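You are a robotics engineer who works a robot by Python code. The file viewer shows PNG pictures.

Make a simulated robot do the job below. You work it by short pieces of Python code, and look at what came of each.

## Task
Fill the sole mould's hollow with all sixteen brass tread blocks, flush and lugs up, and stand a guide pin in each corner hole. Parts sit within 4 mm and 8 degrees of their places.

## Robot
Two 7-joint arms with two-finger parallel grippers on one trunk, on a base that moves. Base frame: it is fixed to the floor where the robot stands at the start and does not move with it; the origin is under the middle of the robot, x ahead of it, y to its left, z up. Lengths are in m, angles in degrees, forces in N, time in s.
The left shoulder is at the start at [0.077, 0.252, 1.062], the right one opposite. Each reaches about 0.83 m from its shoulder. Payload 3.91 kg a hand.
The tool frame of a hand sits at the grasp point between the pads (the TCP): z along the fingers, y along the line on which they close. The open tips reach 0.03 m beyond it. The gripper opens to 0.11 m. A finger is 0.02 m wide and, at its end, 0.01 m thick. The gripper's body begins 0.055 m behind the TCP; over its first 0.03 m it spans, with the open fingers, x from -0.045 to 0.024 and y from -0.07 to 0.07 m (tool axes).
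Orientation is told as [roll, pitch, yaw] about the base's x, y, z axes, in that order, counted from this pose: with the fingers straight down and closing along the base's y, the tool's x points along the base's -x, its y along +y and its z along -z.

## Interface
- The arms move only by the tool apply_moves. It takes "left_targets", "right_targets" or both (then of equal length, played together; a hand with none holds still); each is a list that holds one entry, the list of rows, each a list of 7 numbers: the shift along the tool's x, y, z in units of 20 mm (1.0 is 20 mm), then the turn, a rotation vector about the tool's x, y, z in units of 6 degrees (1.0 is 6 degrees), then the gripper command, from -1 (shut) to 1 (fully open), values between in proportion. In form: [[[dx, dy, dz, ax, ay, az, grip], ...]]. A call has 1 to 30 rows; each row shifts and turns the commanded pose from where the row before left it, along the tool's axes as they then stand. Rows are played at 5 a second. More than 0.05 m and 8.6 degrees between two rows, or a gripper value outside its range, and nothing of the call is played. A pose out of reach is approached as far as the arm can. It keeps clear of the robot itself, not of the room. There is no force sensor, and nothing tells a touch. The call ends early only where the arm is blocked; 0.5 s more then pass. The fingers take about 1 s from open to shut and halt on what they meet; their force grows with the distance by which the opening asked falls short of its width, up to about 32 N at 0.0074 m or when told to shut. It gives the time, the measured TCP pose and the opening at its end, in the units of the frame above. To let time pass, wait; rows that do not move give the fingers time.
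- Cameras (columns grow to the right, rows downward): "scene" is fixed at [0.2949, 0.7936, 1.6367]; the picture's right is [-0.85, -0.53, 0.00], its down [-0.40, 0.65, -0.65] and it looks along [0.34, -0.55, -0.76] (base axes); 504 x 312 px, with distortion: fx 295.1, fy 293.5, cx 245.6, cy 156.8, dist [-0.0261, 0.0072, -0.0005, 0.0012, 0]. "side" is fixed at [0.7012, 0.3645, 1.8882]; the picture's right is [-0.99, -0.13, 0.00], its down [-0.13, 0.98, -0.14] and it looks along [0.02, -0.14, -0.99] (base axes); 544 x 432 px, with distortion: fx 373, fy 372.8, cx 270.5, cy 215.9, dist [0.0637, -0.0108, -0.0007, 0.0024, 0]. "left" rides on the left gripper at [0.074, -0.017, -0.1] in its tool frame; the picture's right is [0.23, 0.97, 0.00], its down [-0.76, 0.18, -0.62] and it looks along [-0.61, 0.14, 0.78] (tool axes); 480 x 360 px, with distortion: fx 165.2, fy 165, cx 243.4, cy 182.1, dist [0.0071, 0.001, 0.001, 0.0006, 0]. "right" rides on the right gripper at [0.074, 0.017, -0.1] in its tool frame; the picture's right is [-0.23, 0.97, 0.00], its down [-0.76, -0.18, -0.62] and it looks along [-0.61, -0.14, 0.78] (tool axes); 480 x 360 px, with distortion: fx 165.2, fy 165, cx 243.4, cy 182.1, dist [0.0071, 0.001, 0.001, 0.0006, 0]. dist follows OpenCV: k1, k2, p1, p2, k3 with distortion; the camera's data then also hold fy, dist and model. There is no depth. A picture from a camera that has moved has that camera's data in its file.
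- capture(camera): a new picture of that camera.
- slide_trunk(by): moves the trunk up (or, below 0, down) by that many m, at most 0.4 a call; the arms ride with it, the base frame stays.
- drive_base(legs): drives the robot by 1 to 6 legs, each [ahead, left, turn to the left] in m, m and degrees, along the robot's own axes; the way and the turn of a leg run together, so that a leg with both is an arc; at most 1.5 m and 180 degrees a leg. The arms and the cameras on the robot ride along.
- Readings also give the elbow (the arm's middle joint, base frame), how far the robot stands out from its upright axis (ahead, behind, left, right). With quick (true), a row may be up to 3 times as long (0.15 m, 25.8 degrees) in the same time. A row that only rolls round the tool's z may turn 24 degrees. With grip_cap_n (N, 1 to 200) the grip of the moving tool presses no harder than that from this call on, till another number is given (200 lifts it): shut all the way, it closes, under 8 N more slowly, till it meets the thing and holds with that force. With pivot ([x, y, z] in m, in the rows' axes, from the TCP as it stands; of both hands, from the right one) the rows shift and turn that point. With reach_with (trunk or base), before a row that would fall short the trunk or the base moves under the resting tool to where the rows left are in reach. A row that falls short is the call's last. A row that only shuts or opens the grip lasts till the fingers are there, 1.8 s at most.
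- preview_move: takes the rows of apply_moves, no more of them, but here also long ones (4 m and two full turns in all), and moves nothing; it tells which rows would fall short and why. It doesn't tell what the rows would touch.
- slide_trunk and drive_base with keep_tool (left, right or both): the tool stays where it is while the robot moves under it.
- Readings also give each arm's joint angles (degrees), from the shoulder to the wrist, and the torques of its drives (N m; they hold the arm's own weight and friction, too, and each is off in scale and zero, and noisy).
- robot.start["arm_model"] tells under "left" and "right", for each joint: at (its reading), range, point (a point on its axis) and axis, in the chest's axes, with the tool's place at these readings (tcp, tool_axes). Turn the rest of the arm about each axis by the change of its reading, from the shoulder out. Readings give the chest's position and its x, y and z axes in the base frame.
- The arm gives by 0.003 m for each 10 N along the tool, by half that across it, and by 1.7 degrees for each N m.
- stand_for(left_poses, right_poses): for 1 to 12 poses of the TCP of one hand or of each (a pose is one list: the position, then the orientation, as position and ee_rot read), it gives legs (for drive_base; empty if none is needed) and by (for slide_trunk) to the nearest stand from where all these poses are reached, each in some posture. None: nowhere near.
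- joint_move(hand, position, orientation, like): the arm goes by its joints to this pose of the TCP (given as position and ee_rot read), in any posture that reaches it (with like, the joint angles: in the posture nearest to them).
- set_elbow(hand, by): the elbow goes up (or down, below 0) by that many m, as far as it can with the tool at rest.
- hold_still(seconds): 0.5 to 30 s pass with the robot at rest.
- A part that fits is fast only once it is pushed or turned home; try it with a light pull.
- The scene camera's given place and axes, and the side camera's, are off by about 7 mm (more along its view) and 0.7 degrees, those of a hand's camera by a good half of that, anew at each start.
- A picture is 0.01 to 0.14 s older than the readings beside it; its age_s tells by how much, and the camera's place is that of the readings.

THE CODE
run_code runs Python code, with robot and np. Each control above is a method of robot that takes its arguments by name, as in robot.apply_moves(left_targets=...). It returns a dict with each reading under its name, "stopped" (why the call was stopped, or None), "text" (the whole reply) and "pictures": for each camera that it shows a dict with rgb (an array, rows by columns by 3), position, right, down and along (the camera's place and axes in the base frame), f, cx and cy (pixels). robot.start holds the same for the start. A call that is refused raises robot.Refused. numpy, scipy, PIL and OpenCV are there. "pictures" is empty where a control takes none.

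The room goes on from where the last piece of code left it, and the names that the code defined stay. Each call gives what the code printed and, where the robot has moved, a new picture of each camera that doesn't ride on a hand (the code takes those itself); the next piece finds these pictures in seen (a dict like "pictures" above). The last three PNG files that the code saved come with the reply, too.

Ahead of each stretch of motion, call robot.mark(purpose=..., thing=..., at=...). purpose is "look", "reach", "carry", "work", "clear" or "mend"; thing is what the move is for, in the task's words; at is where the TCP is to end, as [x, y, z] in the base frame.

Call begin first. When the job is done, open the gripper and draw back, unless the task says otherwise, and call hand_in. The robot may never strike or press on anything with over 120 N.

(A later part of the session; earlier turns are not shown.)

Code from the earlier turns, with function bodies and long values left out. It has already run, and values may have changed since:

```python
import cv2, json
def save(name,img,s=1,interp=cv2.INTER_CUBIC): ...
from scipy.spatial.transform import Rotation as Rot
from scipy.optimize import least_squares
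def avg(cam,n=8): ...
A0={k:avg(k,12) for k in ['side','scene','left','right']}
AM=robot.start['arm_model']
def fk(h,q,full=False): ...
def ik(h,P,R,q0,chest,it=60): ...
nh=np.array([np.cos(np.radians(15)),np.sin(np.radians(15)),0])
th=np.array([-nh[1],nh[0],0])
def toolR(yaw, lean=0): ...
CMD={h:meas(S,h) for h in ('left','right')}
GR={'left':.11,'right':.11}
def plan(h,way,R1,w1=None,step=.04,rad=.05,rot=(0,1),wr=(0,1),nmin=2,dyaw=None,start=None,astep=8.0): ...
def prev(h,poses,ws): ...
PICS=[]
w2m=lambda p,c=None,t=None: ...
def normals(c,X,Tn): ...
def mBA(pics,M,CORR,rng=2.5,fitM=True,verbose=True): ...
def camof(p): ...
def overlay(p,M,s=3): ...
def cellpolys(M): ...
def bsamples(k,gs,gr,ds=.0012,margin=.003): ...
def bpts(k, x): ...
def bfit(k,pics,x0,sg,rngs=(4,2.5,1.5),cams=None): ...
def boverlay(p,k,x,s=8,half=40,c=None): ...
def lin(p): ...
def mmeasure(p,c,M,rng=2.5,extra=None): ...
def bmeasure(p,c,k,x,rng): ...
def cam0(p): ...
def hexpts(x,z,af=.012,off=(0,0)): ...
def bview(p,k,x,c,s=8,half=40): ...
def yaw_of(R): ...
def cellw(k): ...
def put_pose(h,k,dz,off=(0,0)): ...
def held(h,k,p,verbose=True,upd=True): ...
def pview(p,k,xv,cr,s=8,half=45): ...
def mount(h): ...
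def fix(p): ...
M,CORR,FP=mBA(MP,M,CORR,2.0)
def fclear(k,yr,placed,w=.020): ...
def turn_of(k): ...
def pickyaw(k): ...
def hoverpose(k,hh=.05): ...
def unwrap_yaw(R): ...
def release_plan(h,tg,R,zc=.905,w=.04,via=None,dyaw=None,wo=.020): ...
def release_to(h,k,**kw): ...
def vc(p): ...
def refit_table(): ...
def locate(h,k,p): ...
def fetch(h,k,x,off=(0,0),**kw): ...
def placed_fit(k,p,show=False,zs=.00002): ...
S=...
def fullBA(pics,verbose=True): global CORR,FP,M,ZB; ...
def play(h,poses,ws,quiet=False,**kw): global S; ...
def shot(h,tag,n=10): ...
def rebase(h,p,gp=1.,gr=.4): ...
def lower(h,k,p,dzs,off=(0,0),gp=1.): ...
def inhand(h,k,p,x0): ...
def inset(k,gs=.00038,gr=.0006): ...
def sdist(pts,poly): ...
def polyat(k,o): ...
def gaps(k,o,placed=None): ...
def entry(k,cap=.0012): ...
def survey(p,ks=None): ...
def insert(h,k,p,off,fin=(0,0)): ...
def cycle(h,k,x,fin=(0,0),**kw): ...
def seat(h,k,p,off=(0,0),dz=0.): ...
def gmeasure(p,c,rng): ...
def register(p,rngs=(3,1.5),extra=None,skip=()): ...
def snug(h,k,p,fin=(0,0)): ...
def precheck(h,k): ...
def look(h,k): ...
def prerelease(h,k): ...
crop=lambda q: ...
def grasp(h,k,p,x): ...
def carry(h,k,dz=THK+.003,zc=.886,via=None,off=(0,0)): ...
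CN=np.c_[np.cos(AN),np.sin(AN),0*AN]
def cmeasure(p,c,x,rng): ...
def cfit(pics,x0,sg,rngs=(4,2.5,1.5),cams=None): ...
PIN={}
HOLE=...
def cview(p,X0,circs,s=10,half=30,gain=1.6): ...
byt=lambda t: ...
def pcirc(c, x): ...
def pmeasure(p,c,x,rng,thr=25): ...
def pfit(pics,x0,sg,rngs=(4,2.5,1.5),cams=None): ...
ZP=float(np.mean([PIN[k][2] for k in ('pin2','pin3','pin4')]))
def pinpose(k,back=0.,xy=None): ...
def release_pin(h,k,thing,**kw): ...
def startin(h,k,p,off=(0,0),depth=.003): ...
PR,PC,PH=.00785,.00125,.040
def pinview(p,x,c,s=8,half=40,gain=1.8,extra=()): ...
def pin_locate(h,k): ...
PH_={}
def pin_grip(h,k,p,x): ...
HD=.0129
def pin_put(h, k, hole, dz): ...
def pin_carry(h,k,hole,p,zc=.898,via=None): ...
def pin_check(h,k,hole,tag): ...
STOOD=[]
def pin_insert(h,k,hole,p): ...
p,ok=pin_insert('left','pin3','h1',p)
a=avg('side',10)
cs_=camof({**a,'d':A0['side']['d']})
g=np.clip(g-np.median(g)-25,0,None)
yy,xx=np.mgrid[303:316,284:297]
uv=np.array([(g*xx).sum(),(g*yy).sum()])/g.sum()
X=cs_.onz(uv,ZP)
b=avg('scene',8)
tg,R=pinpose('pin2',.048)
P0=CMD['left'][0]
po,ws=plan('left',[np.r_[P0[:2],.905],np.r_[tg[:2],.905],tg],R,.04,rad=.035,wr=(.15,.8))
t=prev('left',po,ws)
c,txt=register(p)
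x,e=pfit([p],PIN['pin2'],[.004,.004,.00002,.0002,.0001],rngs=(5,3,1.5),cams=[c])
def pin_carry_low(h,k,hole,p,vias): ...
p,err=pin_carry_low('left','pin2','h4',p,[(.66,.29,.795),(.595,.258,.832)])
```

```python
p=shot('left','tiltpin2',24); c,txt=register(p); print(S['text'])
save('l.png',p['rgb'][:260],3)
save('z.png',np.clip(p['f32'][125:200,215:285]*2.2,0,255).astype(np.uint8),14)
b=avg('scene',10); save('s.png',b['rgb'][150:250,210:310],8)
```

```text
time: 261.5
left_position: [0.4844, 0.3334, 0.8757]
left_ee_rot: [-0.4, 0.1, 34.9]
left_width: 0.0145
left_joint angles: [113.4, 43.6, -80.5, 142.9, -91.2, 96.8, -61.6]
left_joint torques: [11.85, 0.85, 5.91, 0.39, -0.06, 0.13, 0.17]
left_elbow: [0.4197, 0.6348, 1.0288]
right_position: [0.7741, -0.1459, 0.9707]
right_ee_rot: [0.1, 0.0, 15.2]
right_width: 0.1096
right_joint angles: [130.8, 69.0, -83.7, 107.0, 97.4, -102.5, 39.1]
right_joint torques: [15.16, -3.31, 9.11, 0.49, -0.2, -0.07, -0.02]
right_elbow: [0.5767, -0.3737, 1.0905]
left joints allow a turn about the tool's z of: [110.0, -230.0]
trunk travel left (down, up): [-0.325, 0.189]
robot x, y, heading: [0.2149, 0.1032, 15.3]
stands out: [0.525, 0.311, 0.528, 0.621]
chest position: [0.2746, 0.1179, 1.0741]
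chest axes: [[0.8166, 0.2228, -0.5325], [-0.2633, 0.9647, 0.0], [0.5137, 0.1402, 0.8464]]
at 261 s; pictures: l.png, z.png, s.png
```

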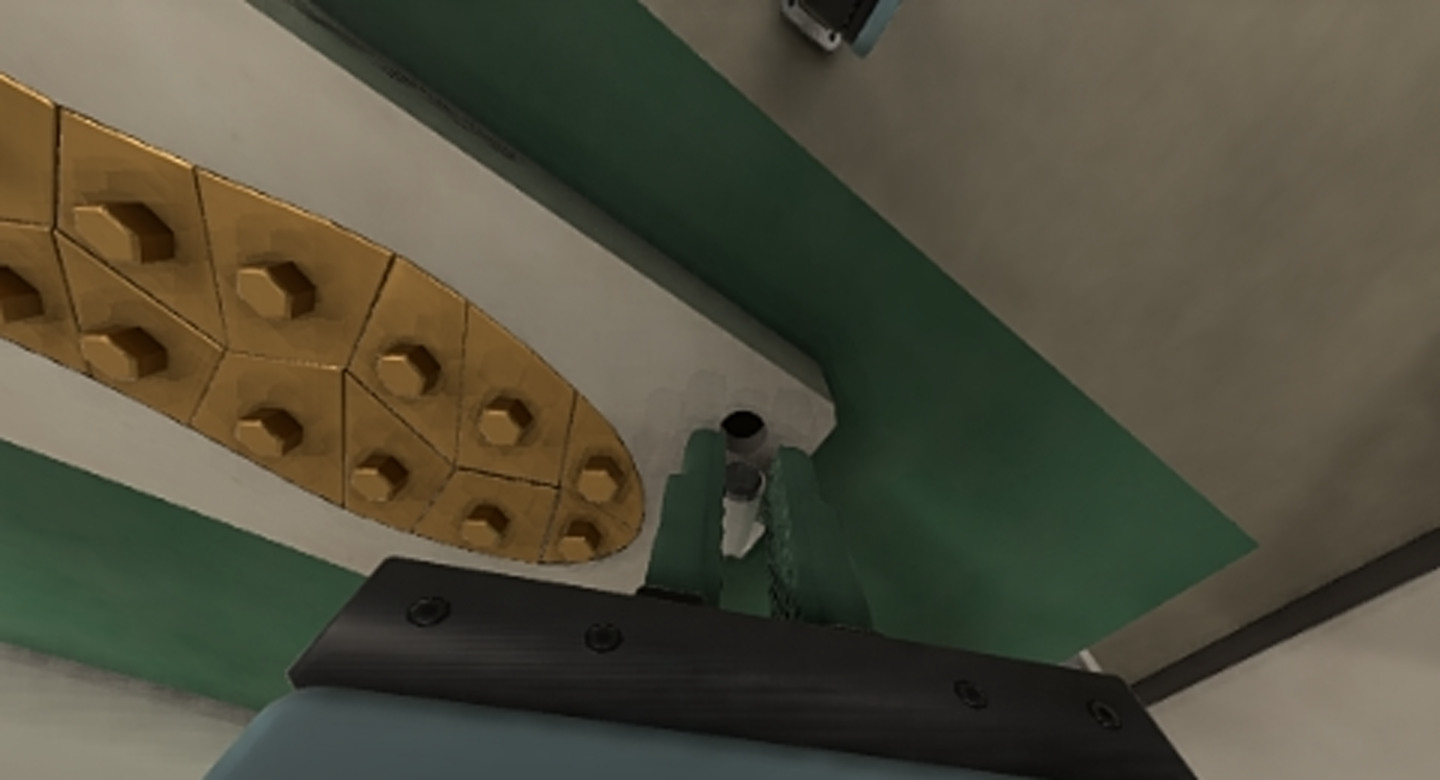

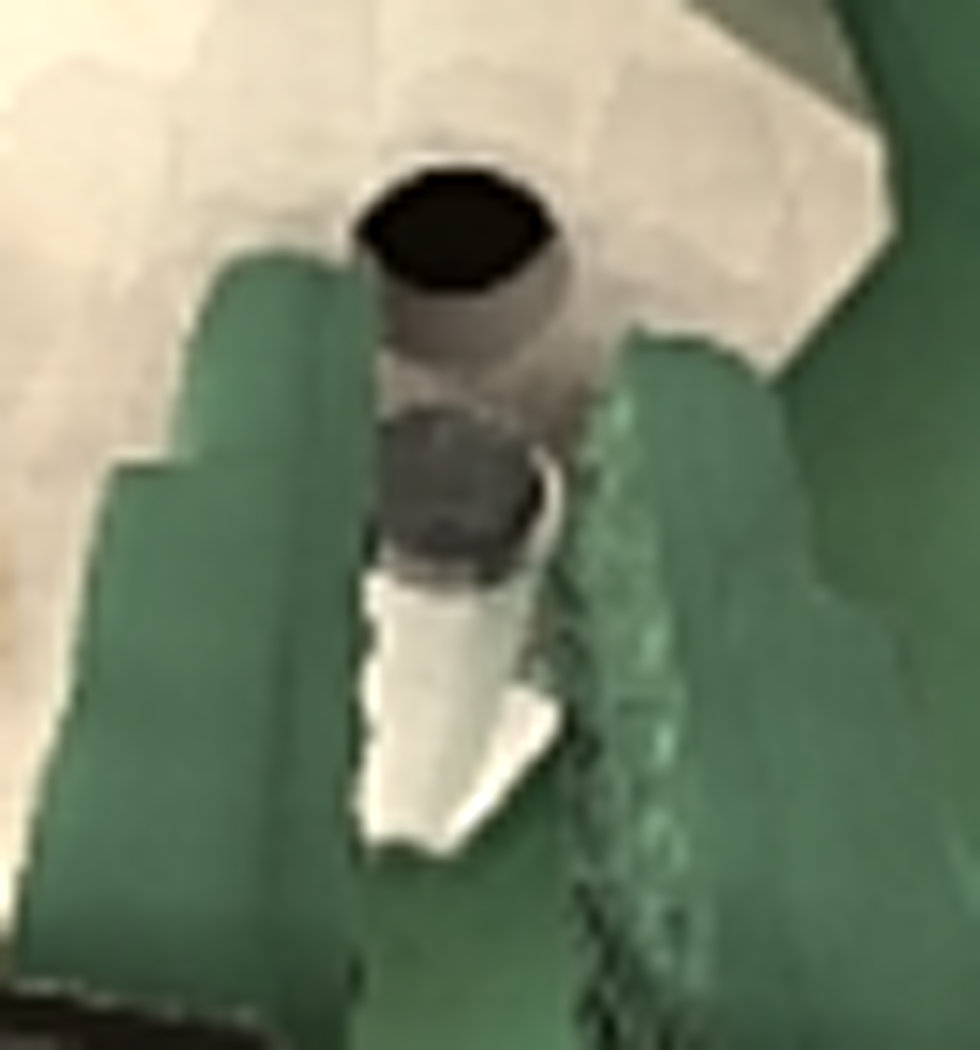

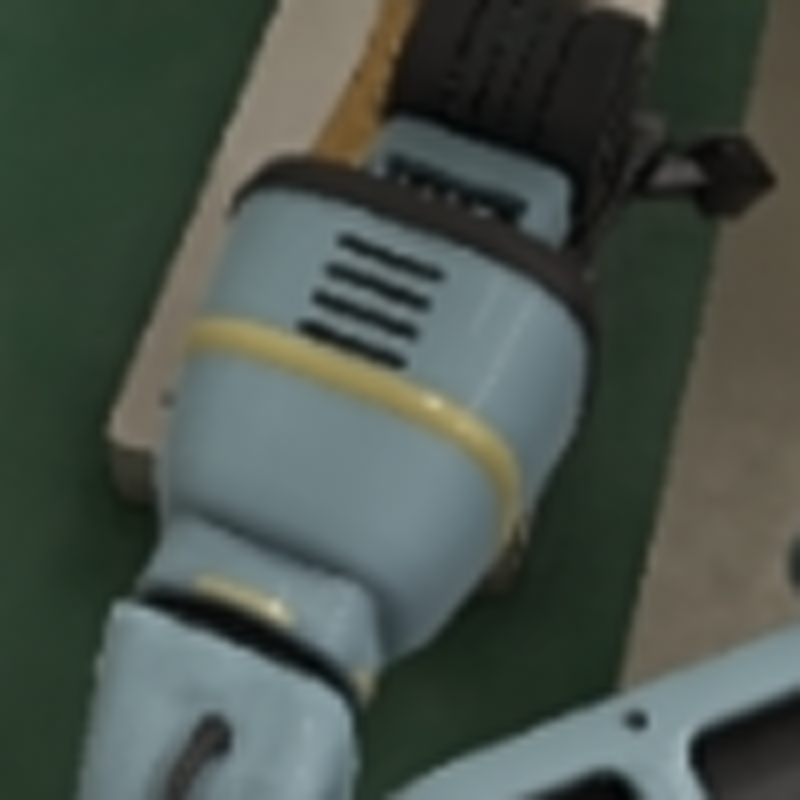

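```python
P,R=p['tcpv']; z14=lambda x,y:np.array([(x+.5)/14-.5+215,(y+.5)/14-.5+125])
def pinrings(v):
    x,y,z,ph=v; a=np.array([-np.sin(ph),0,np.cos(ph)]); e1=np.array([0,1.,0]); e2=np.cross(a,e1); ring=CN[:,:1]*e1+CN[:,1:2]*e2; T_=np.array([x,y,z])
    return [T_+ring*(PR-PC),T_+a*PC+ring*PR,T_+a*(PH-PC)+ring*PR,T_+a*PH+ring*(PR-PC)]
face=np.array([z14(*q) for q in [(450,408),(410,415),(500,425),(532,458),(546,500),(532,550),(490,580),(445,582),(400,565)]])
outer=np.array([z14(*q) for q in [(563,490),(553,455),(556,530)]])
side_=np.array([z14(*q) for q in [(528,620),(503,700),(470,790)]]); endp=np.array([z14(*q) for q in [(400,846),(375,846)]])
def dpoly(pts,U): return sdist(pts,U)
def rs(v):
    U=[c.proj(q@R.T+P) for q in pinrings(v)]; hull=cv2.convexHull(np.vstack(U).astype(np.float32))[:,0].astype(float)
    return np.r_[dpoly(face,U[0])/.4,dpoly(outer,hull)/.5,dpoly(side_,hull)/.8,dpoly(endp,hull)/.4,(v[1]+.0001)/.0003]
ims=[]
for ph0 in (50,70,90):
    s=least_squares(rs,[-.003,0,.022,np.radians(ph0)],x_scale=[.001,.001,.001,.02]); J=s.jac; sdv=np.sqrt(np.diag(np.linalg.inv(J.T@J)))
    print((s.x[:3]*1000).round(1),np.degrees(s.x[3]).round(1),s.cost.round(1),(sdv[:3]*1000).round(1),np.degrees(sdv[3]).round(1))
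im=cv2.resize(np.clip(p['f32'][125:200,215:285]*1.7,0,255).astype(np.uint8),None,fx=14,fy=14,interpolation=cv2.INTER_CUBIC)
for q,col in zip(pinrings(s.x),[(255,0,0),(255,255,0),(0,255,255),(0,0,255)]):
    for u in (c.proj(q@R.T+P)-[215,125]+.5)*14-.5: cv2.circle(im,(int(u[0]),int(u[1])),2,col,-1)
save('z.png',im); W=np.vstack(pinrings(s.x))@R.T+P; print('lowest point z',W[:,2].min(),W[W[:,2].argmin()]@nh,W[W[:,2].argmin()]@th)
```

```text
[-2.  -0.3 25.3] 62.8 14.1 [0.3 0.2 0.4] 2.6
[-7.1  1.2 32.6] 55.7 179.5 [0.2 0.1 0.5] 3.6
[-1.6 -0.4 25. ] 64.6 7.4 [0.5 0.2 0.7] 2.5
lowest point z 0.8273675253327535 0.5859879688304417 0.20878887206958505
at 261 s; pictures: z.png
```

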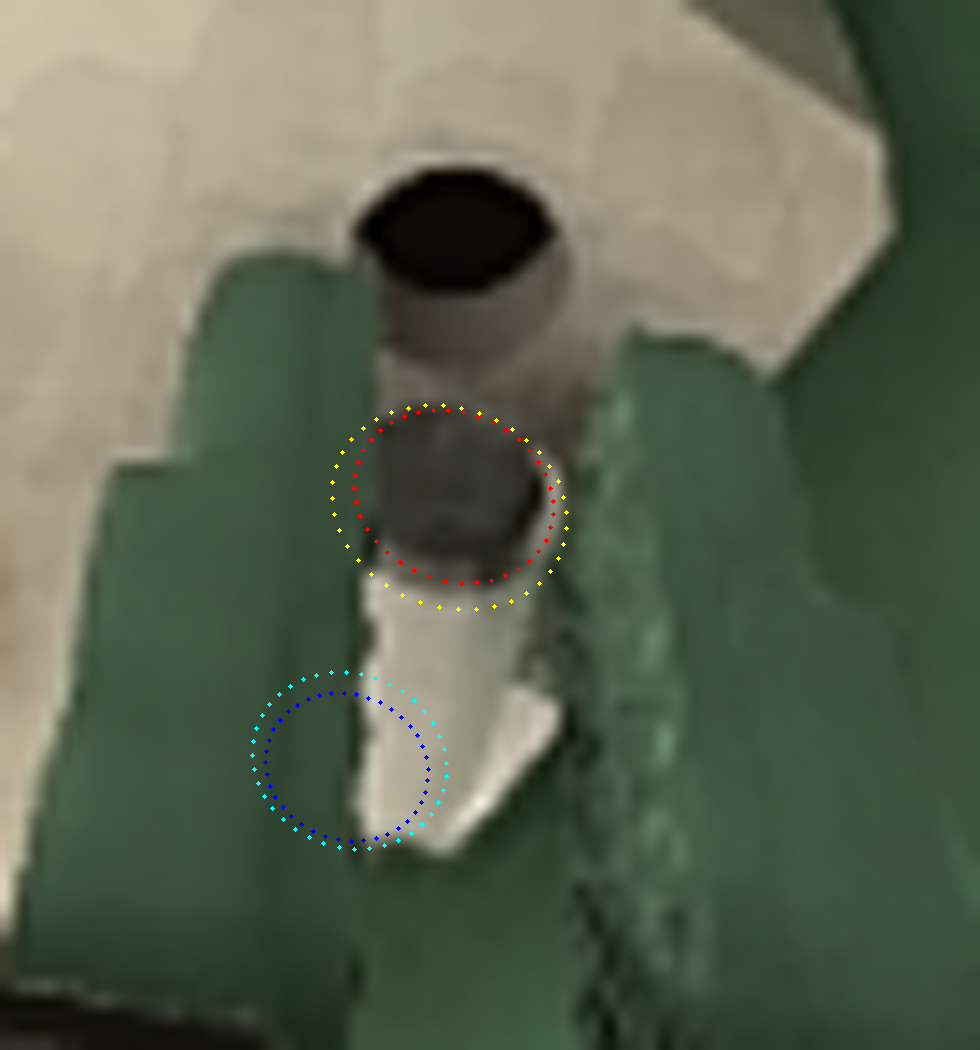

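```python
a=avg('left',4); 
print(a.keys())
save('l.png',a['rgb'],2)
s=avg('side',4); save('s.png',s['rgb'],2)
c=avg('scene',4); save('c.png',c['rgb'],2)
```

```text
dict_keys(['position', 'right', 'down', 'along', 'f', 'cx', 'cy', 'fy', 'dist', 'model', 'age_s', 'rgb', 'f32', 'sd'])
at 261 s; pictures: l.png, s.png, c.png
```

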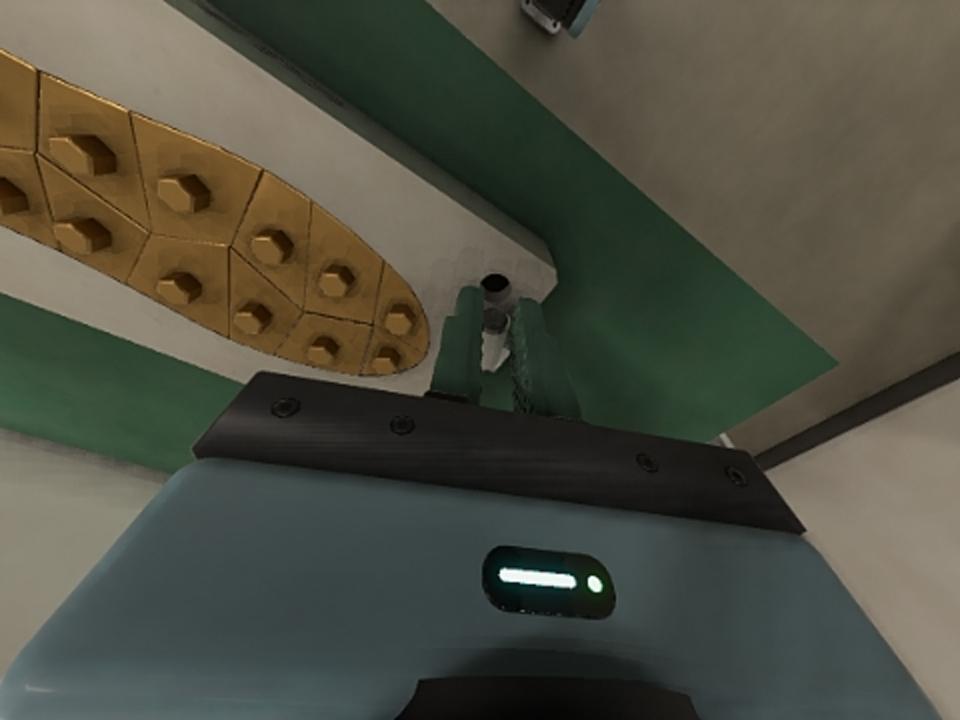

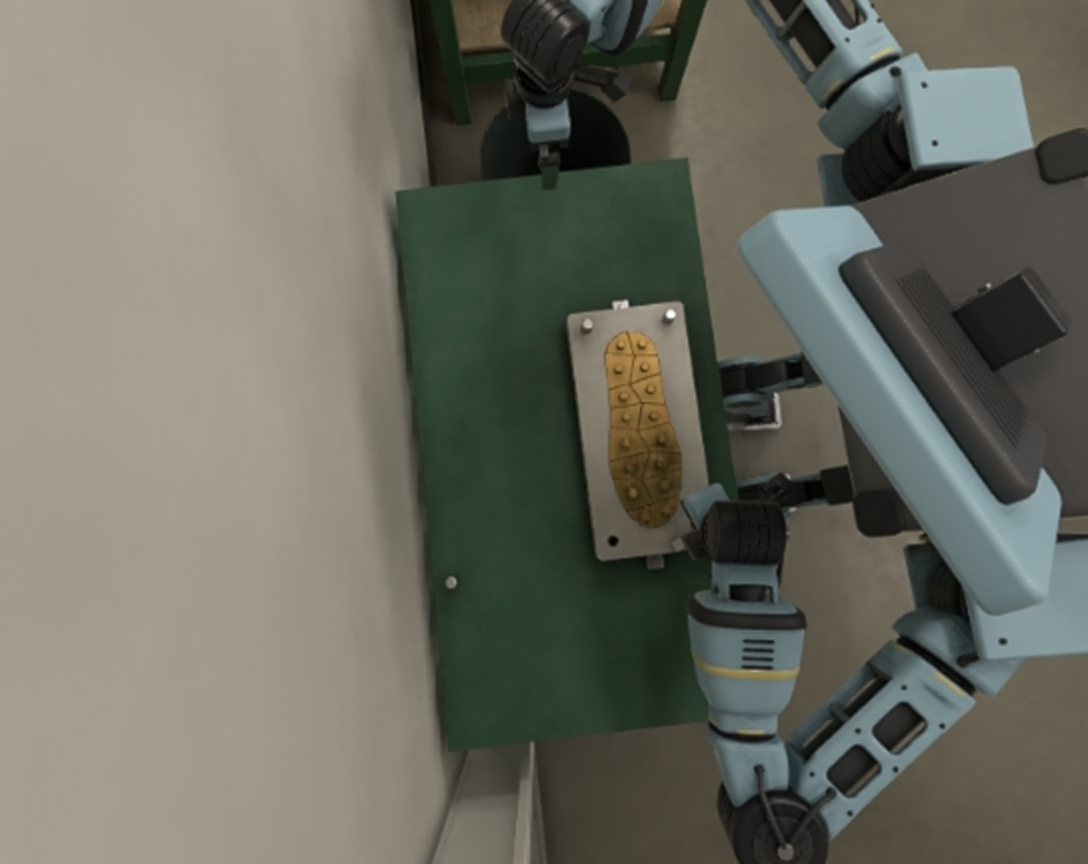

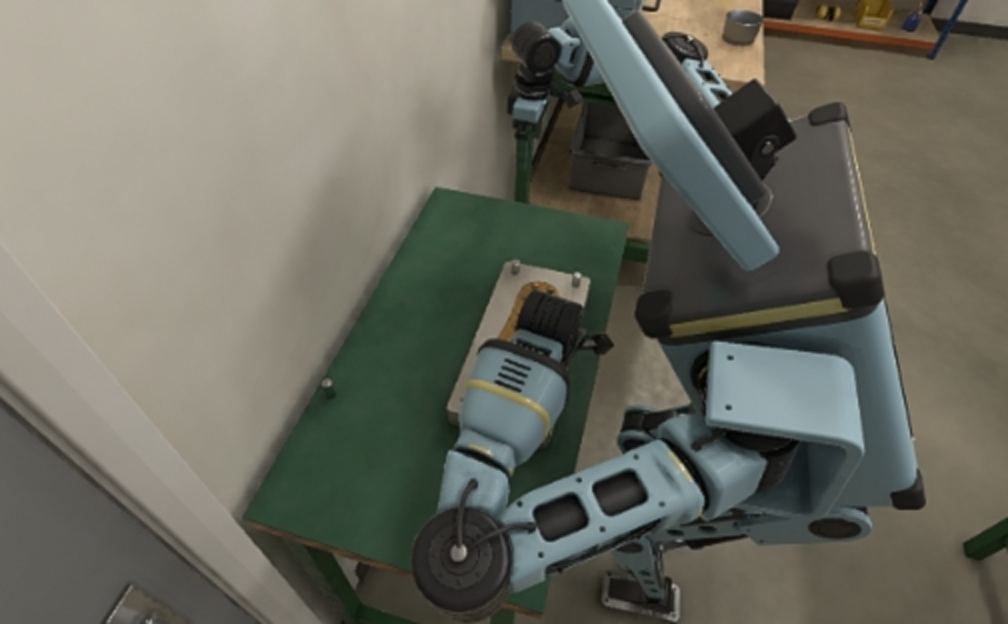

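```python
a=avg('left',16)
im=np.clip(a['f32'][125:215,205:295]*2.0,0,255).astype(np.uint8); save('l.png',im,10)
print(CMD['left'],GR)
print(AM['left']['range'])
```

```text
(array([0.48445302, 0.33387635, 0.87581775]), array([[-0.81915319, -0.57357041,  0.00224255],
       [-0.57357389,  0.81913866, -0.00498585],
       [ 0.00102278, -0.00537044, -0.99998506]])) {'left': 0.0, 'right': np.float64(0.11)}
[[-66.0, 170.0], [-23.0, 147.0], [-147.0, 147.0], [2.0, 144.0], [-164.0, 164.0], [-115.0, 115.0], [-172.0, 172.0]]
at 261 s; pictures: l.png
```

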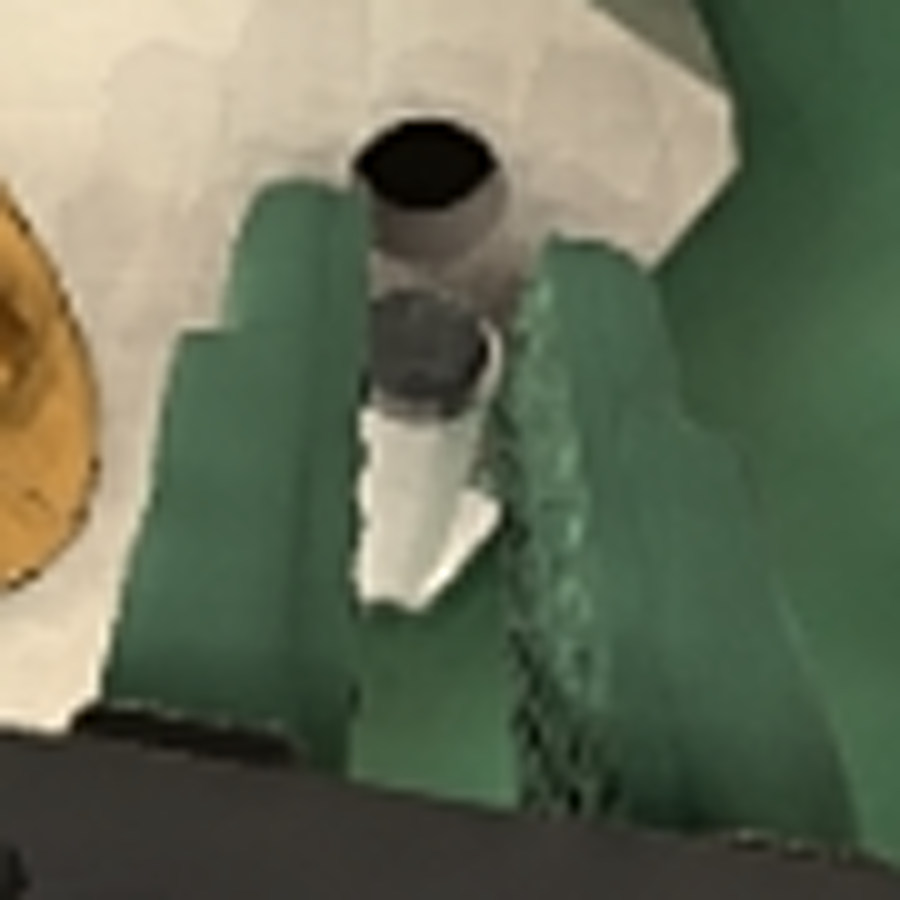

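```python
print([k for k in S.keys()])
print(S['text'][:2500])
q=np.array(S['left_joint angles']); P,R,pts,axs=fk('left',q,True); print(pts.round(3),P.round(3))
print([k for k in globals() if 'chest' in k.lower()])
```

```text
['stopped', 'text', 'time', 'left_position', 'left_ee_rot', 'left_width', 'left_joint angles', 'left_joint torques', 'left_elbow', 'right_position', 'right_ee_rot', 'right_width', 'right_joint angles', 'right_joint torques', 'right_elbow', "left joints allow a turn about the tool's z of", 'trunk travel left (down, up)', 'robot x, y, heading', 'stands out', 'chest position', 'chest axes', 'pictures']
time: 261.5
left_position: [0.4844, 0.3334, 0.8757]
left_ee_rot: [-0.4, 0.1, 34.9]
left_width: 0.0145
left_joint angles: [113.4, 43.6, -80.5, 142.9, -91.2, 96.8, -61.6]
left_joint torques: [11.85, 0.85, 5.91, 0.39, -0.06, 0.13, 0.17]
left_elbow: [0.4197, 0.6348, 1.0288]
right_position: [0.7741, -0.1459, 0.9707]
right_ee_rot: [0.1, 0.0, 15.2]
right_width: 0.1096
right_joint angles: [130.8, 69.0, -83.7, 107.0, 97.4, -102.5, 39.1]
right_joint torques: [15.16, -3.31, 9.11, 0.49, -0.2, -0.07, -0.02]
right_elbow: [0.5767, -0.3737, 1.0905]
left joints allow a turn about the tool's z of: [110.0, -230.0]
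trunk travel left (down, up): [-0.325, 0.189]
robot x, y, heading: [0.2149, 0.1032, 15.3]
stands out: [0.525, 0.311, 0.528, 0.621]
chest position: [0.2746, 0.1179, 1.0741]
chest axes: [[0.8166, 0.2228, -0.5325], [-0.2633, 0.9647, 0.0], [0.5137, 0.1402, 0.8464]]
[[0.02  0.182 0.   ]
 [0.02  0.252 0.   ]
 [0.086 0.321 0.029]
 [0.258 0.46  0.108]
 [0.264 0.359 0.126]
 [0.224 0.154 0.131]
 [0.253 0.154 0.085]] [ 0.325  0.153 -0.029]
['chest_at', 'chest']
at 261 s; pictures: none, as the robot has not moved
```

```python
CHS=(np.array(S['chest position']),np.array(S['chest axes']).T)
q0=np.array(S['left_joint angles'])
Hp=np.array([-.0018,-.0003,.025]); phi=np.radians(64); ax=-np.array([-np.sin(phi),0,np.cos(phi)])
top=HOLE['h4']+[0,0,PH+.004]
for yaw in (20,35,45,55,65,75,85,95,105):
    R=toolR(yaw,-64); P=top-R@Hp
    q=q0.copy()
    for f in np.linspace(0,1,9)[1:]:
        Rf=toolR(35+(yaw-35)*f,-64*f); q,e,mg=ik('left',top+[0,0,0]-Rf@Hp,Rf,q,CHS)
    _,_,pts,_=fk('left',q,True); W=CHS[0]+pts@CHS[1].T
    print(yaw,(R@ax).round(3),q.round(0),round(e,4),round(mg,1),'elbow nt z',np.round([W[3]@nh,W[3]@th,W[3][2]],3),'wrist',np.round([W[6]@nh,W[6]@th,W[6][2]],3))
    po=[(top-toolR(35+(yaw-35)*f,-64*f)@Hp,toolR(35+(yaw-35)*f,-64*f)) for f in np.linspace(0,1,17)[1:]]
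    print('   ',prev('left',po,[0.]*16)[:400])
```

```text
20 [-0. -0.  1.] [ 121.   36. -105.  101.  -35.  100. -113.] 0.0 15.1 elbow nt z [0.596 0.469 1.047] wrist [0.697 0.21  0.937]
    every row is in reach
35 [-0. -0.  1.] [ 114.   45.  -97.  105.  -36.   93. -104.] 0.0 21.8 elbow nt z [0.563 0.511 1.024] wrist [0.689 0.246 0.937]
    every row is in reach
45 [-0. -0.  1.] [109.  51. -91. 109. -37.  88. -98.] 0.0 27.1 elbow nt z [0.537 0.536 1.011] wrist [0.678 0.269 0.937]
    every row is in reach
55 [-0.  0.  1.] [104.  57. -85. 113. -39.  82. -93.] 0.0 31.1 elbow nt z [0.508 0.558 1.   ] wrist [0.664 0.289 0.937]
    every row is in reach
65 [ 0. -0.  1.] [ 98.  62. -79. 118. -41.  75. -88.] 0.0 26.5 elbow nt z [0.477 0.576 0.994] wrist [0.646 0.307 0.937]
    every row is in reach
75 [-0. -0.  1.] [ 92.  68. -75. 123. -42.  67. -84.] 0.0 21.4 elbow nt z [0.446 0.593 0.994] wrist [0.626 0.321 0.937]
    every row is in reach
85 [-0. -0.  1.] [ 88.  73. -72. 128. -44.  57. -80.] 0.0 16.1 elbow nt z [0.417 0.606 1.002] wrist [0.603 0.331 0.937]
    every row is in reach
95 [ 0. -0.  1.] [ 84.  79. -70. 134. -46.  47. -76.] 0.0 10.5 elbow nt z [0.389 0.616 1.014] wrist [0.579 0.338 0.937]
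    every row is in reach
105 [ 0. -0.  1.] [ 81.  84. -70. 139. -50.  35. -71.] 0.0 4.7 elbow nt z [0.365 0.623 1.029] wrist [0.554 0.34  0.937]
    every row is in reach
at 261 s; pictures: scene, side
```

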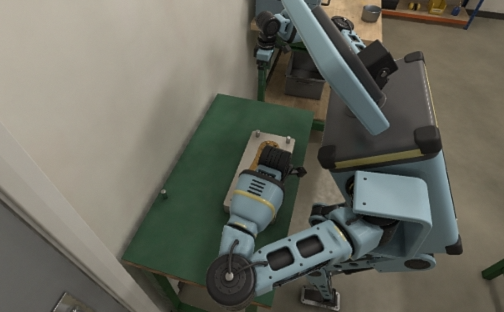

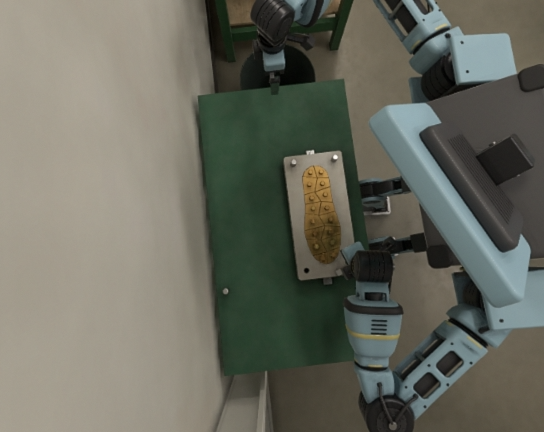

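```python
P0,Rs=CMD['left']; T0=P0+Rs@Hp; T1=HOLE['h4']+[0,0,PH+.007]
n=20; u=np.arange(1,n+1)/n; f=u*u*(3-2*u)*.6+.4*u
po=[]
dR=Rot.from_matrix(Rs@toolR(35,0).T).as_rotvec()
for ui,fi in zip(u,f):
    R=Rot.from_rotvec(dR*(1-fi)).as_matrix()@toolR(35+20*fi,-64*fi)
    T_=T0+(T1-T0)*fi; T_[2]=T0[2]+(T1[2]-T0[2])*np.sin(min(1,ui/.45)*np.pi/2)+.003*np.sin(np.pi*ui)
    po.append((T_-R@Hp,R))
low=[min((P+r@R.T)[:,2].min() for r in pinrings([*Hp,phi])) for P,R in po]; print(np.round(np.array(low)-M[3],4))
t=prev('left',po,[0.]*n); print(t); assert 'every row' in t
robot.mark(purpose='mend',thing='guide pin',at=po[-1][0].round(4).tolist())
play('left',po,[0.]*n)
p=shot('left','leanpin2',16); save('l.png',p['rgb'],2)
save('z.png',np.clip(p['f32'][125:215,205:295]*1.8,0,255).astype(np.uint8),10)
```

```text
[0.0081 0.0104 0.0123 0.0138 0.0148 0.0153 0.0153 0.0148 0.0138 0.0126 0.0115 0.0106 0.0098 0.0092 0.0086 0.0082 0.0079 0.0076 0.0073 0.007 ]
every row is in reach
left t 266.0 rows 20 pos [0.4963 0.3519 0.8811] err mm [-0.7  0.3  0.2] rot err [-0.1 -0.1  0.1] w 0.0147 q [93, 56, -71, 113, -43, 86, -87] stopped None
at 266 s; pictures: scene, side, l.png, z.png
```

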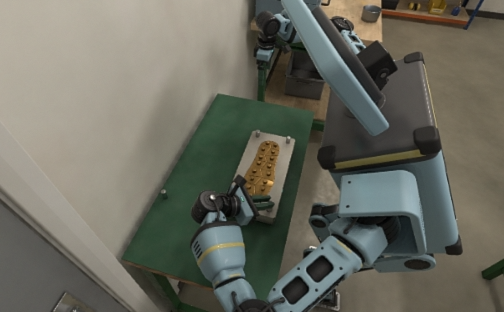

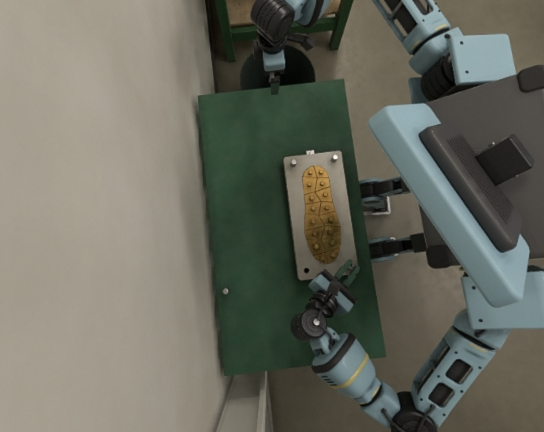

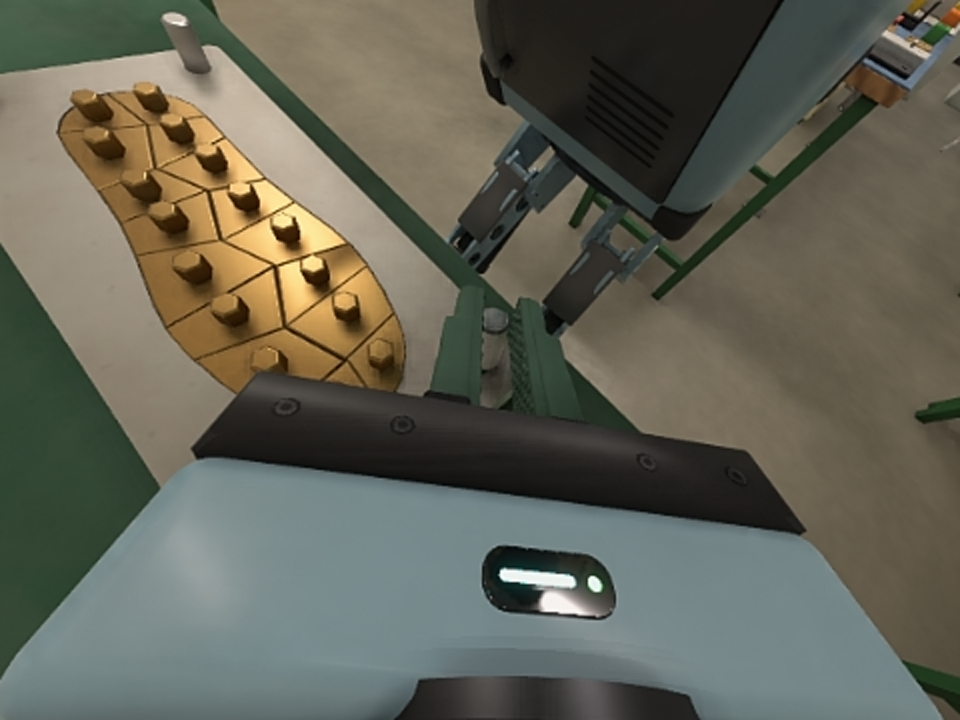

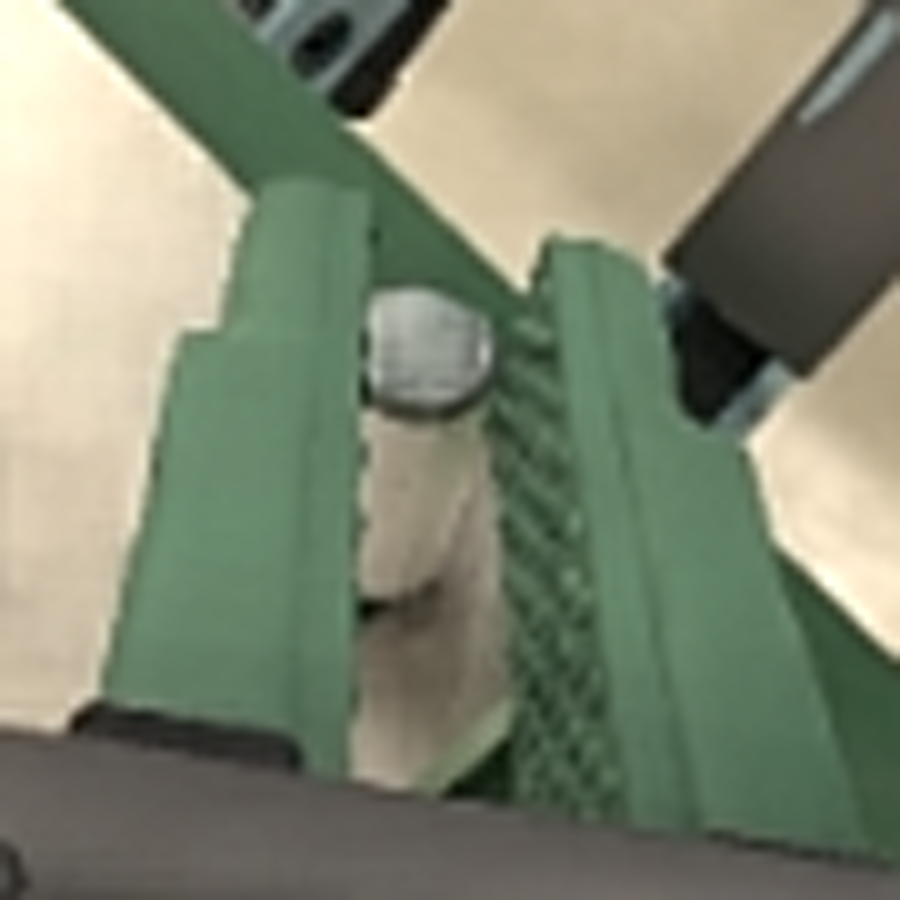

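```python
def fingermask(p):
    ex=np.zeros(p['rgb'].shape[:2],np.uint8)
    cv2.fillPoly(ex,[np.array([[226,140],[270,144],[295,215],[405,225],[480,330],[480,360],[0,360],[0,330],[95,222],[125,183],[210,193]],np.int32)],1)
    return ex>0
def leanview(p,c,v,hole='h4',s=14,gain=1.9,box=(228,145,268,205),draw=True):
    P,R=p.get('tcpv',p['tcp']); x0,y0,x1,y1=box
    im=cv2.resize(np.clip(p['f32'][y0:y1,x0:x1]*gain,0,255).astype(np.uint8),None,fx=s,fy=s,interpolation=cv2.INTER_CUBIC); raw=im.copy()
    rs=pinrings(v)
    for U,col in [(c.proj(P+rs[0]@R.T),(255,0,0)),(c.proj(P+rs[1]@R.T),(255,120,0)),(c.proj(P+rs[2]@R.T),(0,255,255)),(c.proj(HOLE[hole]+M[7]*CN),(255,255,0))]:
        for q in (U-[x0,y0]+.5)*s-.5: cv2.circle(im,(int(round(q[0])),int(round(q[1]))),1,col,-1)
    return np.hstack([raw,im])
p['extra']=fingermask(p)
c,txt=register(p); print(txt); print(vc(p))
V=np.array([*Hp,phi]); save('z.png',leanview(p,c,V))
P,R=p['tcpv']; print('foot vs hole',((P+R@(Hp-ax*PH)-HOLE['h4'])*1000).round(2),np.degrees(R@ax).round(2))
sd=avg('side',16); save('s.png',np.clip(sd['f32'][250:295,325:375]*1.8,0,255).astype(np.uint8),18)
sc=avg('scene',16); save('c.png',np.clip(sc['f32'][185:230,240:290]*1.8,0,255).astype(np.uint8),18)
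```

```text
reg n [0, 0, 11, 62, 0, 47] res 0.12 gapres 0.26 vis-read mm [ 0.6  0.6 -1. ] deg [ 0.07 -0.05  0.05]
leanpin2 vis-cmd mm [ 0.64  1.14 -0.89] deg [-0.05 -0.15  0.08]
foot vs hole [0.8  1.08 6.1 ] [-0.15  0.05 57.3 ]
at 266 s; pictures: z.png, s.png, c.png
```

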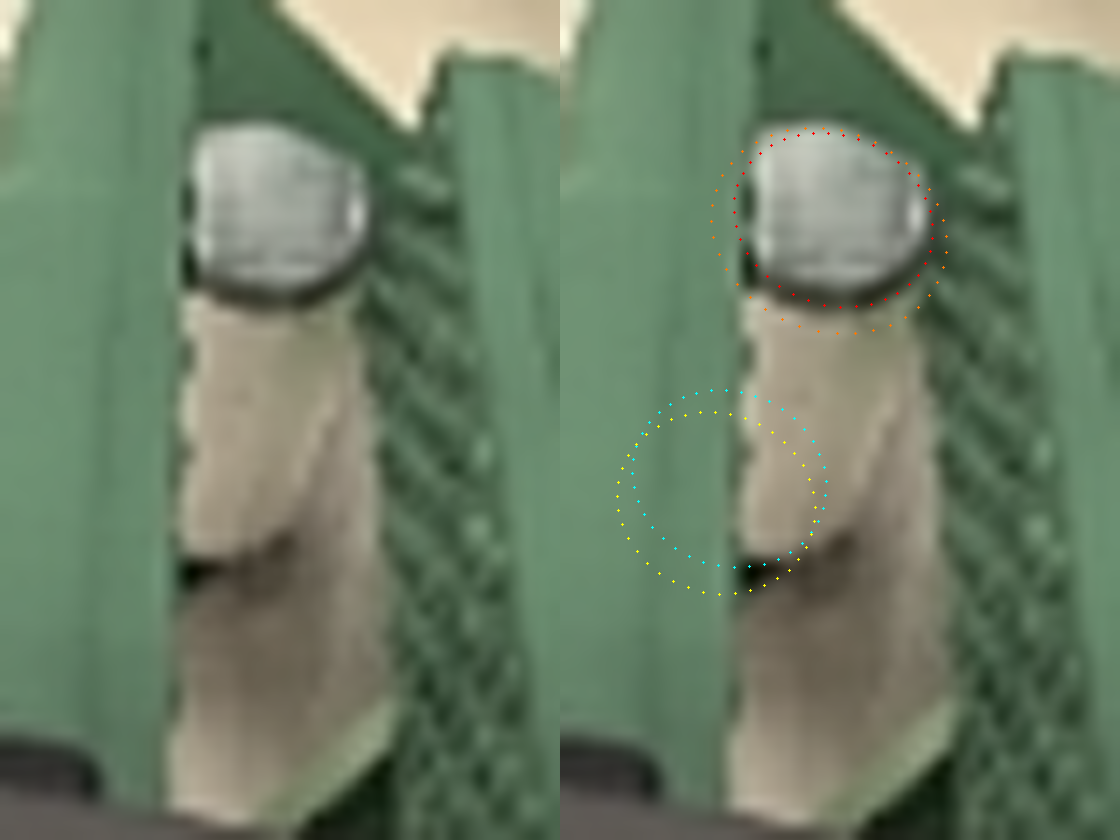

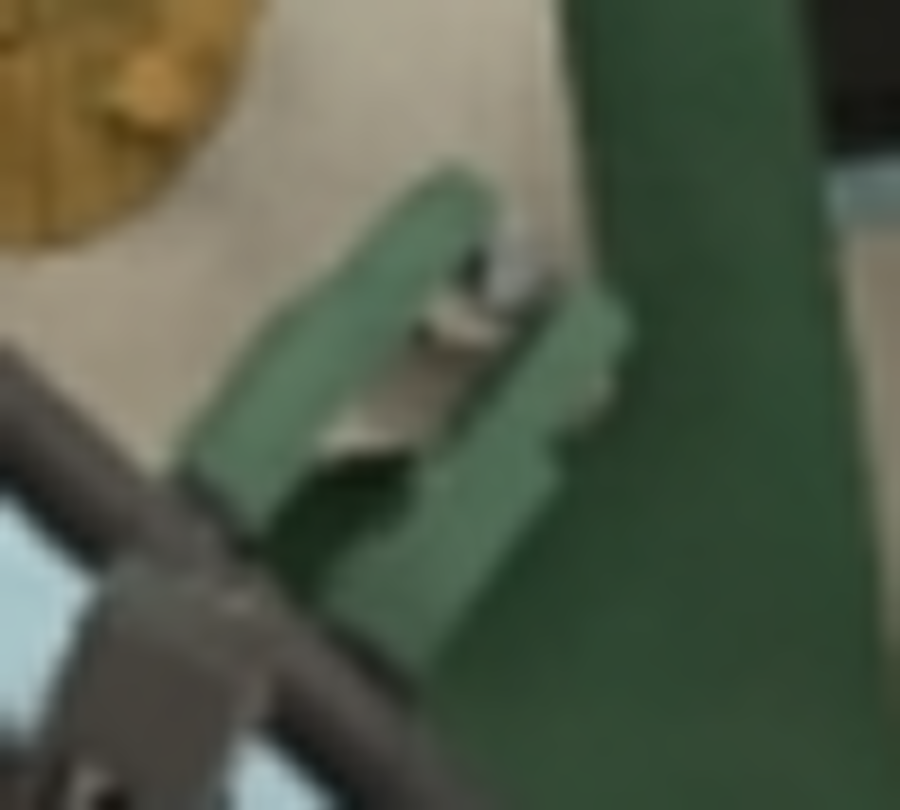

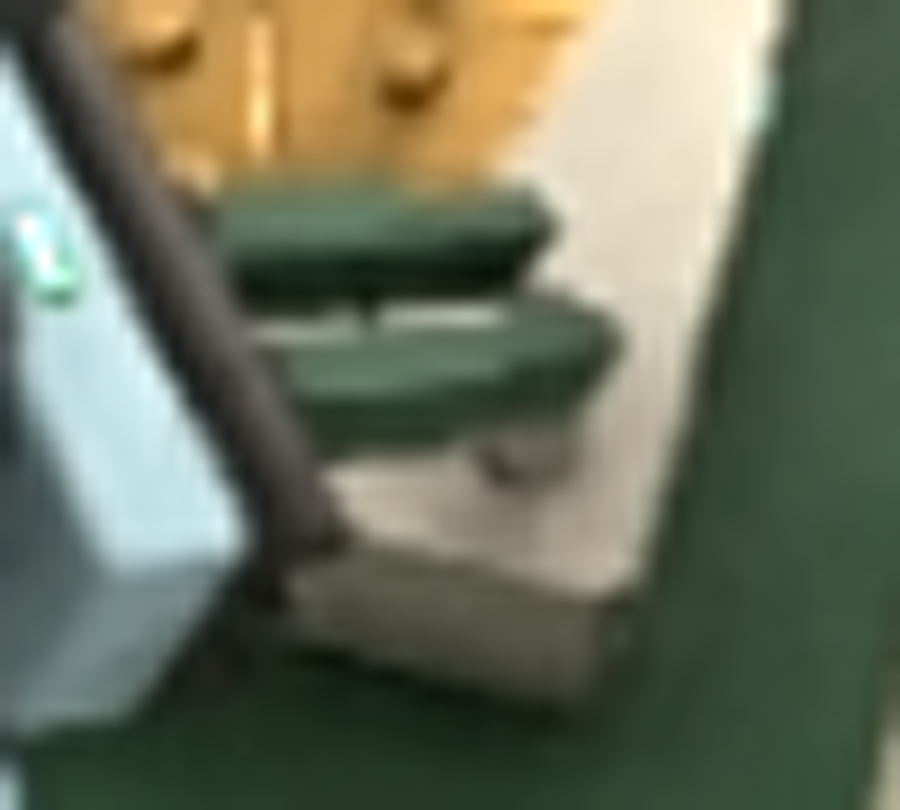

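```python
print([(i,q['tag'],q['h'],q['w']) for i,q in enumerate(PICS)][-16:])
p1=[q for q in PICS if q['tag']=='tiltpin2'][-1]; p2=p
def crop(p,box=(232,148,262,192),s=20,gain=1.9,gam=1):
    x0,y0,x1,y1=box; im=cv2.resize(np.clip(p['f32'][y0:y1,x0:x1]*gain,0,255).astype(np.uint8),None,fx=s,fy=s,interpolation=cv2.INTER_LANCZOS4)
    for x in range(x0,x1):
        if x%5==0: cv2.putText(im,str(x),(int((x-x0+.5)*s)-14,14),0,.45,(255,0,0),1); cv2.line(im,(int((x-x0+.5)*s),16),(int((x-x0+.5)*s),26),(255,0,0),1)
    for y in range(y0,y1):
        if y%5==0: cv2.putText(im,str(y),(12,int((y-y0+.5)*s)+4),0,.45,(255,0,0),1); cv2.line(im,(0,int((y-y0+.5)*s)),(10,int((y-y0+.5)*s)),(255,0,0),1)
    return im
save('z.png',np.hstack([crop(p1),crop(p2)]))
g=[q for q in PICS if q['tag']=='grippin2']; print(len(g))
save('g.png',np.hstack([crop(q,(232,136,266,180)) for q in g[-2:]]))
np.set_printoptions(linewidth=250)
for q in (p1,p2):
    print(np.arange(240,259)); 
    G=q['f32'][151:189,240:259]; 
    for y,r in zip(range(151,189),G[...,0].round().astype(int)): print(y,' '.join('%3d'%v for v in r))
```

```text
[(105, 'abovepin4', 'left', 0.0145), (106, 'inpin4', 'left', 0.0145), (107, 'downpin4', 'left', 0.0145), (108, 'hoverpin3', 'left', 0.0399), (109, 'grippin3', 'left', 0.0148), (110, 'abovepin3', 'left', 0.0146), (111, 'inpin3', 'left', 0.0146), (112, 'downpin3', 'left', 0.0146), (113, 'hoverpin2', 'left', 0.0405), (114, 'grippin2', 'left', 0.0147), (115, 'abovepin2', 'left', 0.0003), (116, 'seekpin2', 'left', 0.0401), (117, 'grippin2', 'left', 0.0146), (118, 'abovepin2', 'left', 0.0145), (119, 'tiltpin2', 'left', 0.0145), (120, 'leanpin2', 'left', 0.0147)]
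2
[240 241 242 243 244 245 246 247 248 249 250 251 252 253 254 255 256 257 258]
151  36  42  61  58  58  51  46  47  44  47  54  57  55  54  56  57  58  59  57
152  34  37  56  58  58  61  54  51  46  51  53  53  50  47  51  52  47  54  51
153  35  36  55  58  54  57  52  52  51  47  46  48  44  46  48  44  39  41  44
154  34  36  52  43  31  30  33  37  42  54  48  50  43  42  44  41  40  49  52
155  35  35  26  29  30  29  39  37  37  40  41  49  43  43  37  37  36  50  53
156  35  36  28  30  30  31  39  34  33  35  38  36  36  41  34  37  41  51  49
157  35  35  29  32  32  34  34  33  32  33  31  30  32  61  42  37  49  56  47
158  34  34  30  31  30  31  33  32  32  34  32  30  28  47  74  32  39  37  50
159  34  36  30  30  30  30  31  30  30  33  31  30  27  21  89  39  30  33  55
160  34  38  30  31  30  30  30  29  30  33  31  30  22  16  87  42  36  40  50
161  34  33  32  32  32  32  33  34  34  34  30  24  14  32  82  43  40  48  45
162  34  23  31  32  32  31  25  28  33  32  30  21  17  63  76  34  38  48  46
163  35  16  40  32  30  25  26  25  26  24  23  19  35  71  60  31  44  48  51
164  33  18  61  48  35  28  25  24  24  22  23  28  46  64  42  31  41  47  47
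165  32  42  64  58  54  51  40  42  42  26  25  31  45  51  23  34  40  49  42
166  33  98 102  70  56  52  46  49  46  28  30  52  64  50  24  25  43  45  43
167  32 100 105 103  97  80  71  71  72  61  70  68  69  41  30  20  31  41  40
168  31 100 106 101  99  96  95  95  90  73  68  69  71  41  35  27  27  42  44
169  29  59 106 101  98  95  95  93  86  77  73  72  60  41  40  37  37  41  46
170  28  46 108 102  99  97  96  92  84  78  75  76  62  42  35  23  36  42  47
171  26  61 106 102  99  98  96  92  84  81  78  75  48  37  35  32  26  39  44
172  31 102 106 101  99  97  98  93  85  81  79  70  47  55  37  32  27  35  44
173  46 113 105 101  99  95  97  92  87  82  78  68  54  59  45  31  33  34  45
174  50 116 106 104 102 100  97  92  88  82  82  97  98  73  46  34  36  34  46
175  32 112 107 105 102 103 101  94  87  84  86 104 104 108  91  28  28  35  43
176  28  87 108 105 103 104 100  92  88  84  91 106 107 117  99  21  27  36  40
177  24  72 110 107 104 103  99  90  87  85 104 110 113 118  69  13  20  25  39
178  28 101 112 107 105 104  98  90  89  88 113 113 116  89  23  22  24  17  38
179  31 107 112 107 104 102  93  91  90  98 118 118  81  28  16  28  17  27  43
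180  56 116 111 105 104 102  93  91  91 112 123  98  36  16  20  31  27  34  39
181  65 115 111 107 103  98  92  92  97 124 109  44  20  18  20  29  28  32  35
182  75 116 111 107 103  98  93  97 119 135  69  21  19  20  21  25  23  36  38
183  50 116 112 108 105  98  95 113 124  64  24  20  19  23  22  28  23  33  37
184  40  98  99  89  94  97  98 107  66  24  19  20  24  27  26  33  26  28  32
185  23  53  41  34  46  70  89  68  32  22  21  23  28  27  26  31  29  26  34
186  23  37  27  24  24  30  36  32  25  24  25  28  28  27  27  33  38  30  38
187  29  29  25  25  24  29  28  25  24  26  29  29  28  28  28  34  39  38  38
188  31  29  29  28  28  30  29  29  28  28  29  29  29  29  30  32  20  31  28
[240 241 242 243 244 245 246 247 248 249 250 251 252 253 254 255 256 257 258]
151  57  52  36  37  38  40  40  39  38  38  37  37  36  48  95 123 122 123  85
152  56  52  38  38  39  38  39  38  38  37  37  38  36  35  47  93 124 116  46
153  56  49  38  39  40  46  49  43  34  35  34  36  38  38  36  44  97 116  46
154  56  47  67  82  87  95  93  88  72  52  38  35  35  36  37  35  47  60  42
155  56  54  90  96 100 102  98  93  89  80  68  48  39  36  36  36  36  37  42
156  56  61 104  98  99 102  98  91  87  78  81  72  58  49  33  33  38  40  43
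157  57  62 105  95  94  99  93  88  84  74  74  70  60  69  34  31  47  60  54
158  57  39  95  92  90  96  91  85  81  82  82  74  64  68  42  33  36  44  54
159  58  30  88  82  81  89  89  87  83  83  82  71  63  87  46  32  31  31  38
160  58  39  89  81  81  89  89  87  86  85  82  72  64 100  42  33  36  32  22
161  59  60  88  74  74  82  83  82  81  81  78  67  63  79  37  38  48  41  37
162  58  42  98  77  74  81  76  79  81  79  79  72  73  55  30  32  40  48  50
163  60  19  75  64  65  66  68  79  74  69  70  66  57  32  29  26  36  37  44
164  61  15  48  51  60  75  76  79  84  82  73  48  31  33  43  33  30  34  34
165  60  37  46  39  37  41  44  53  54  43  31  23  34  47  36  52  40  44  39
166  58  87  91  56  40  35  32  34  36  25  28  48  62  52  26  40  46  46  44
167  57  91  96  93  87  70  59  59  61  53  64  65  66  38  26  23  37  43  47
168  54  90  95  91  89  86  83  83  78  66  63  66  70  49  38  28  30  41  43
169  55  61  94  91  87  84  84  82  75  71  69  69  69  61  45  42  36  31  44
170  52  50  94  91  88  86  84  80  75  72  72  72  73  72  48  44  45  26  42
171  52  61  92  90  87  86  84  79  76  75  75  77  75  74  42  43  41  46  37
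172  55  87  92  89  87  84  86  82  78  77  79  83  78  77  43  36  35  48  45
173  56  95  92  88  84  81  86  82  80  79  80  87  79  76  63  36  39  42  51
174  63  98  92  90  88  88  85  82  81  80  86  89  77  80  65  45  40  32  39
175  56  93  92  89  87  89  85  82  82  82  88  75  76  83  73  56  43  37  29
176  51  74  91  89  87  88  85  81  81  84  88  71  79  83  73  44  46  45  33
177  47  60  92  90  89  86  83  79  80  86  80  73  80  82  66  31  39  52  43
178  47  79  93  90  87  85  82  78  81  87  72  72  78  81  77  38  36  43  53
179  48  86  92  87  85  84  76  77  79  83  69  73  78  79  78  43  28  37  42
180  58  91  89  85  83  82  74  76  76  71  67  75  76  78  78  53  38  37  34
181  61  88  85  83  82  76  74  74  71  63  64  72  72  80  78  56  48  37  38
182  64  86  84  82  81  73  72  69  60  57  61  67  68  81  79  52  51  50  40
183  49  82  85  82  79  68  66  46  37  52  58  64  73  80  79  43  44  48  48
184  46  56  66  66  61  46  45  34  37  48  56  63  70  77  75  52  39  43  46
185  36  11  16  25  37  33  39  40  42  53  55  60  67  74  70  58  36  30  43
186  35  10  25  38  38  36  41  41  43  51  53  58  69  70  66  61  48  30  43
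187  43  36  46  49  47  39  41  42  49  52  55  61  72  71  65  59  50  39  39
188  45  49  54  52  49  47  50  53  54  54  57  61  70  71  67  60  45  43  28
at 266 s; pictures: z.png, g.png
```

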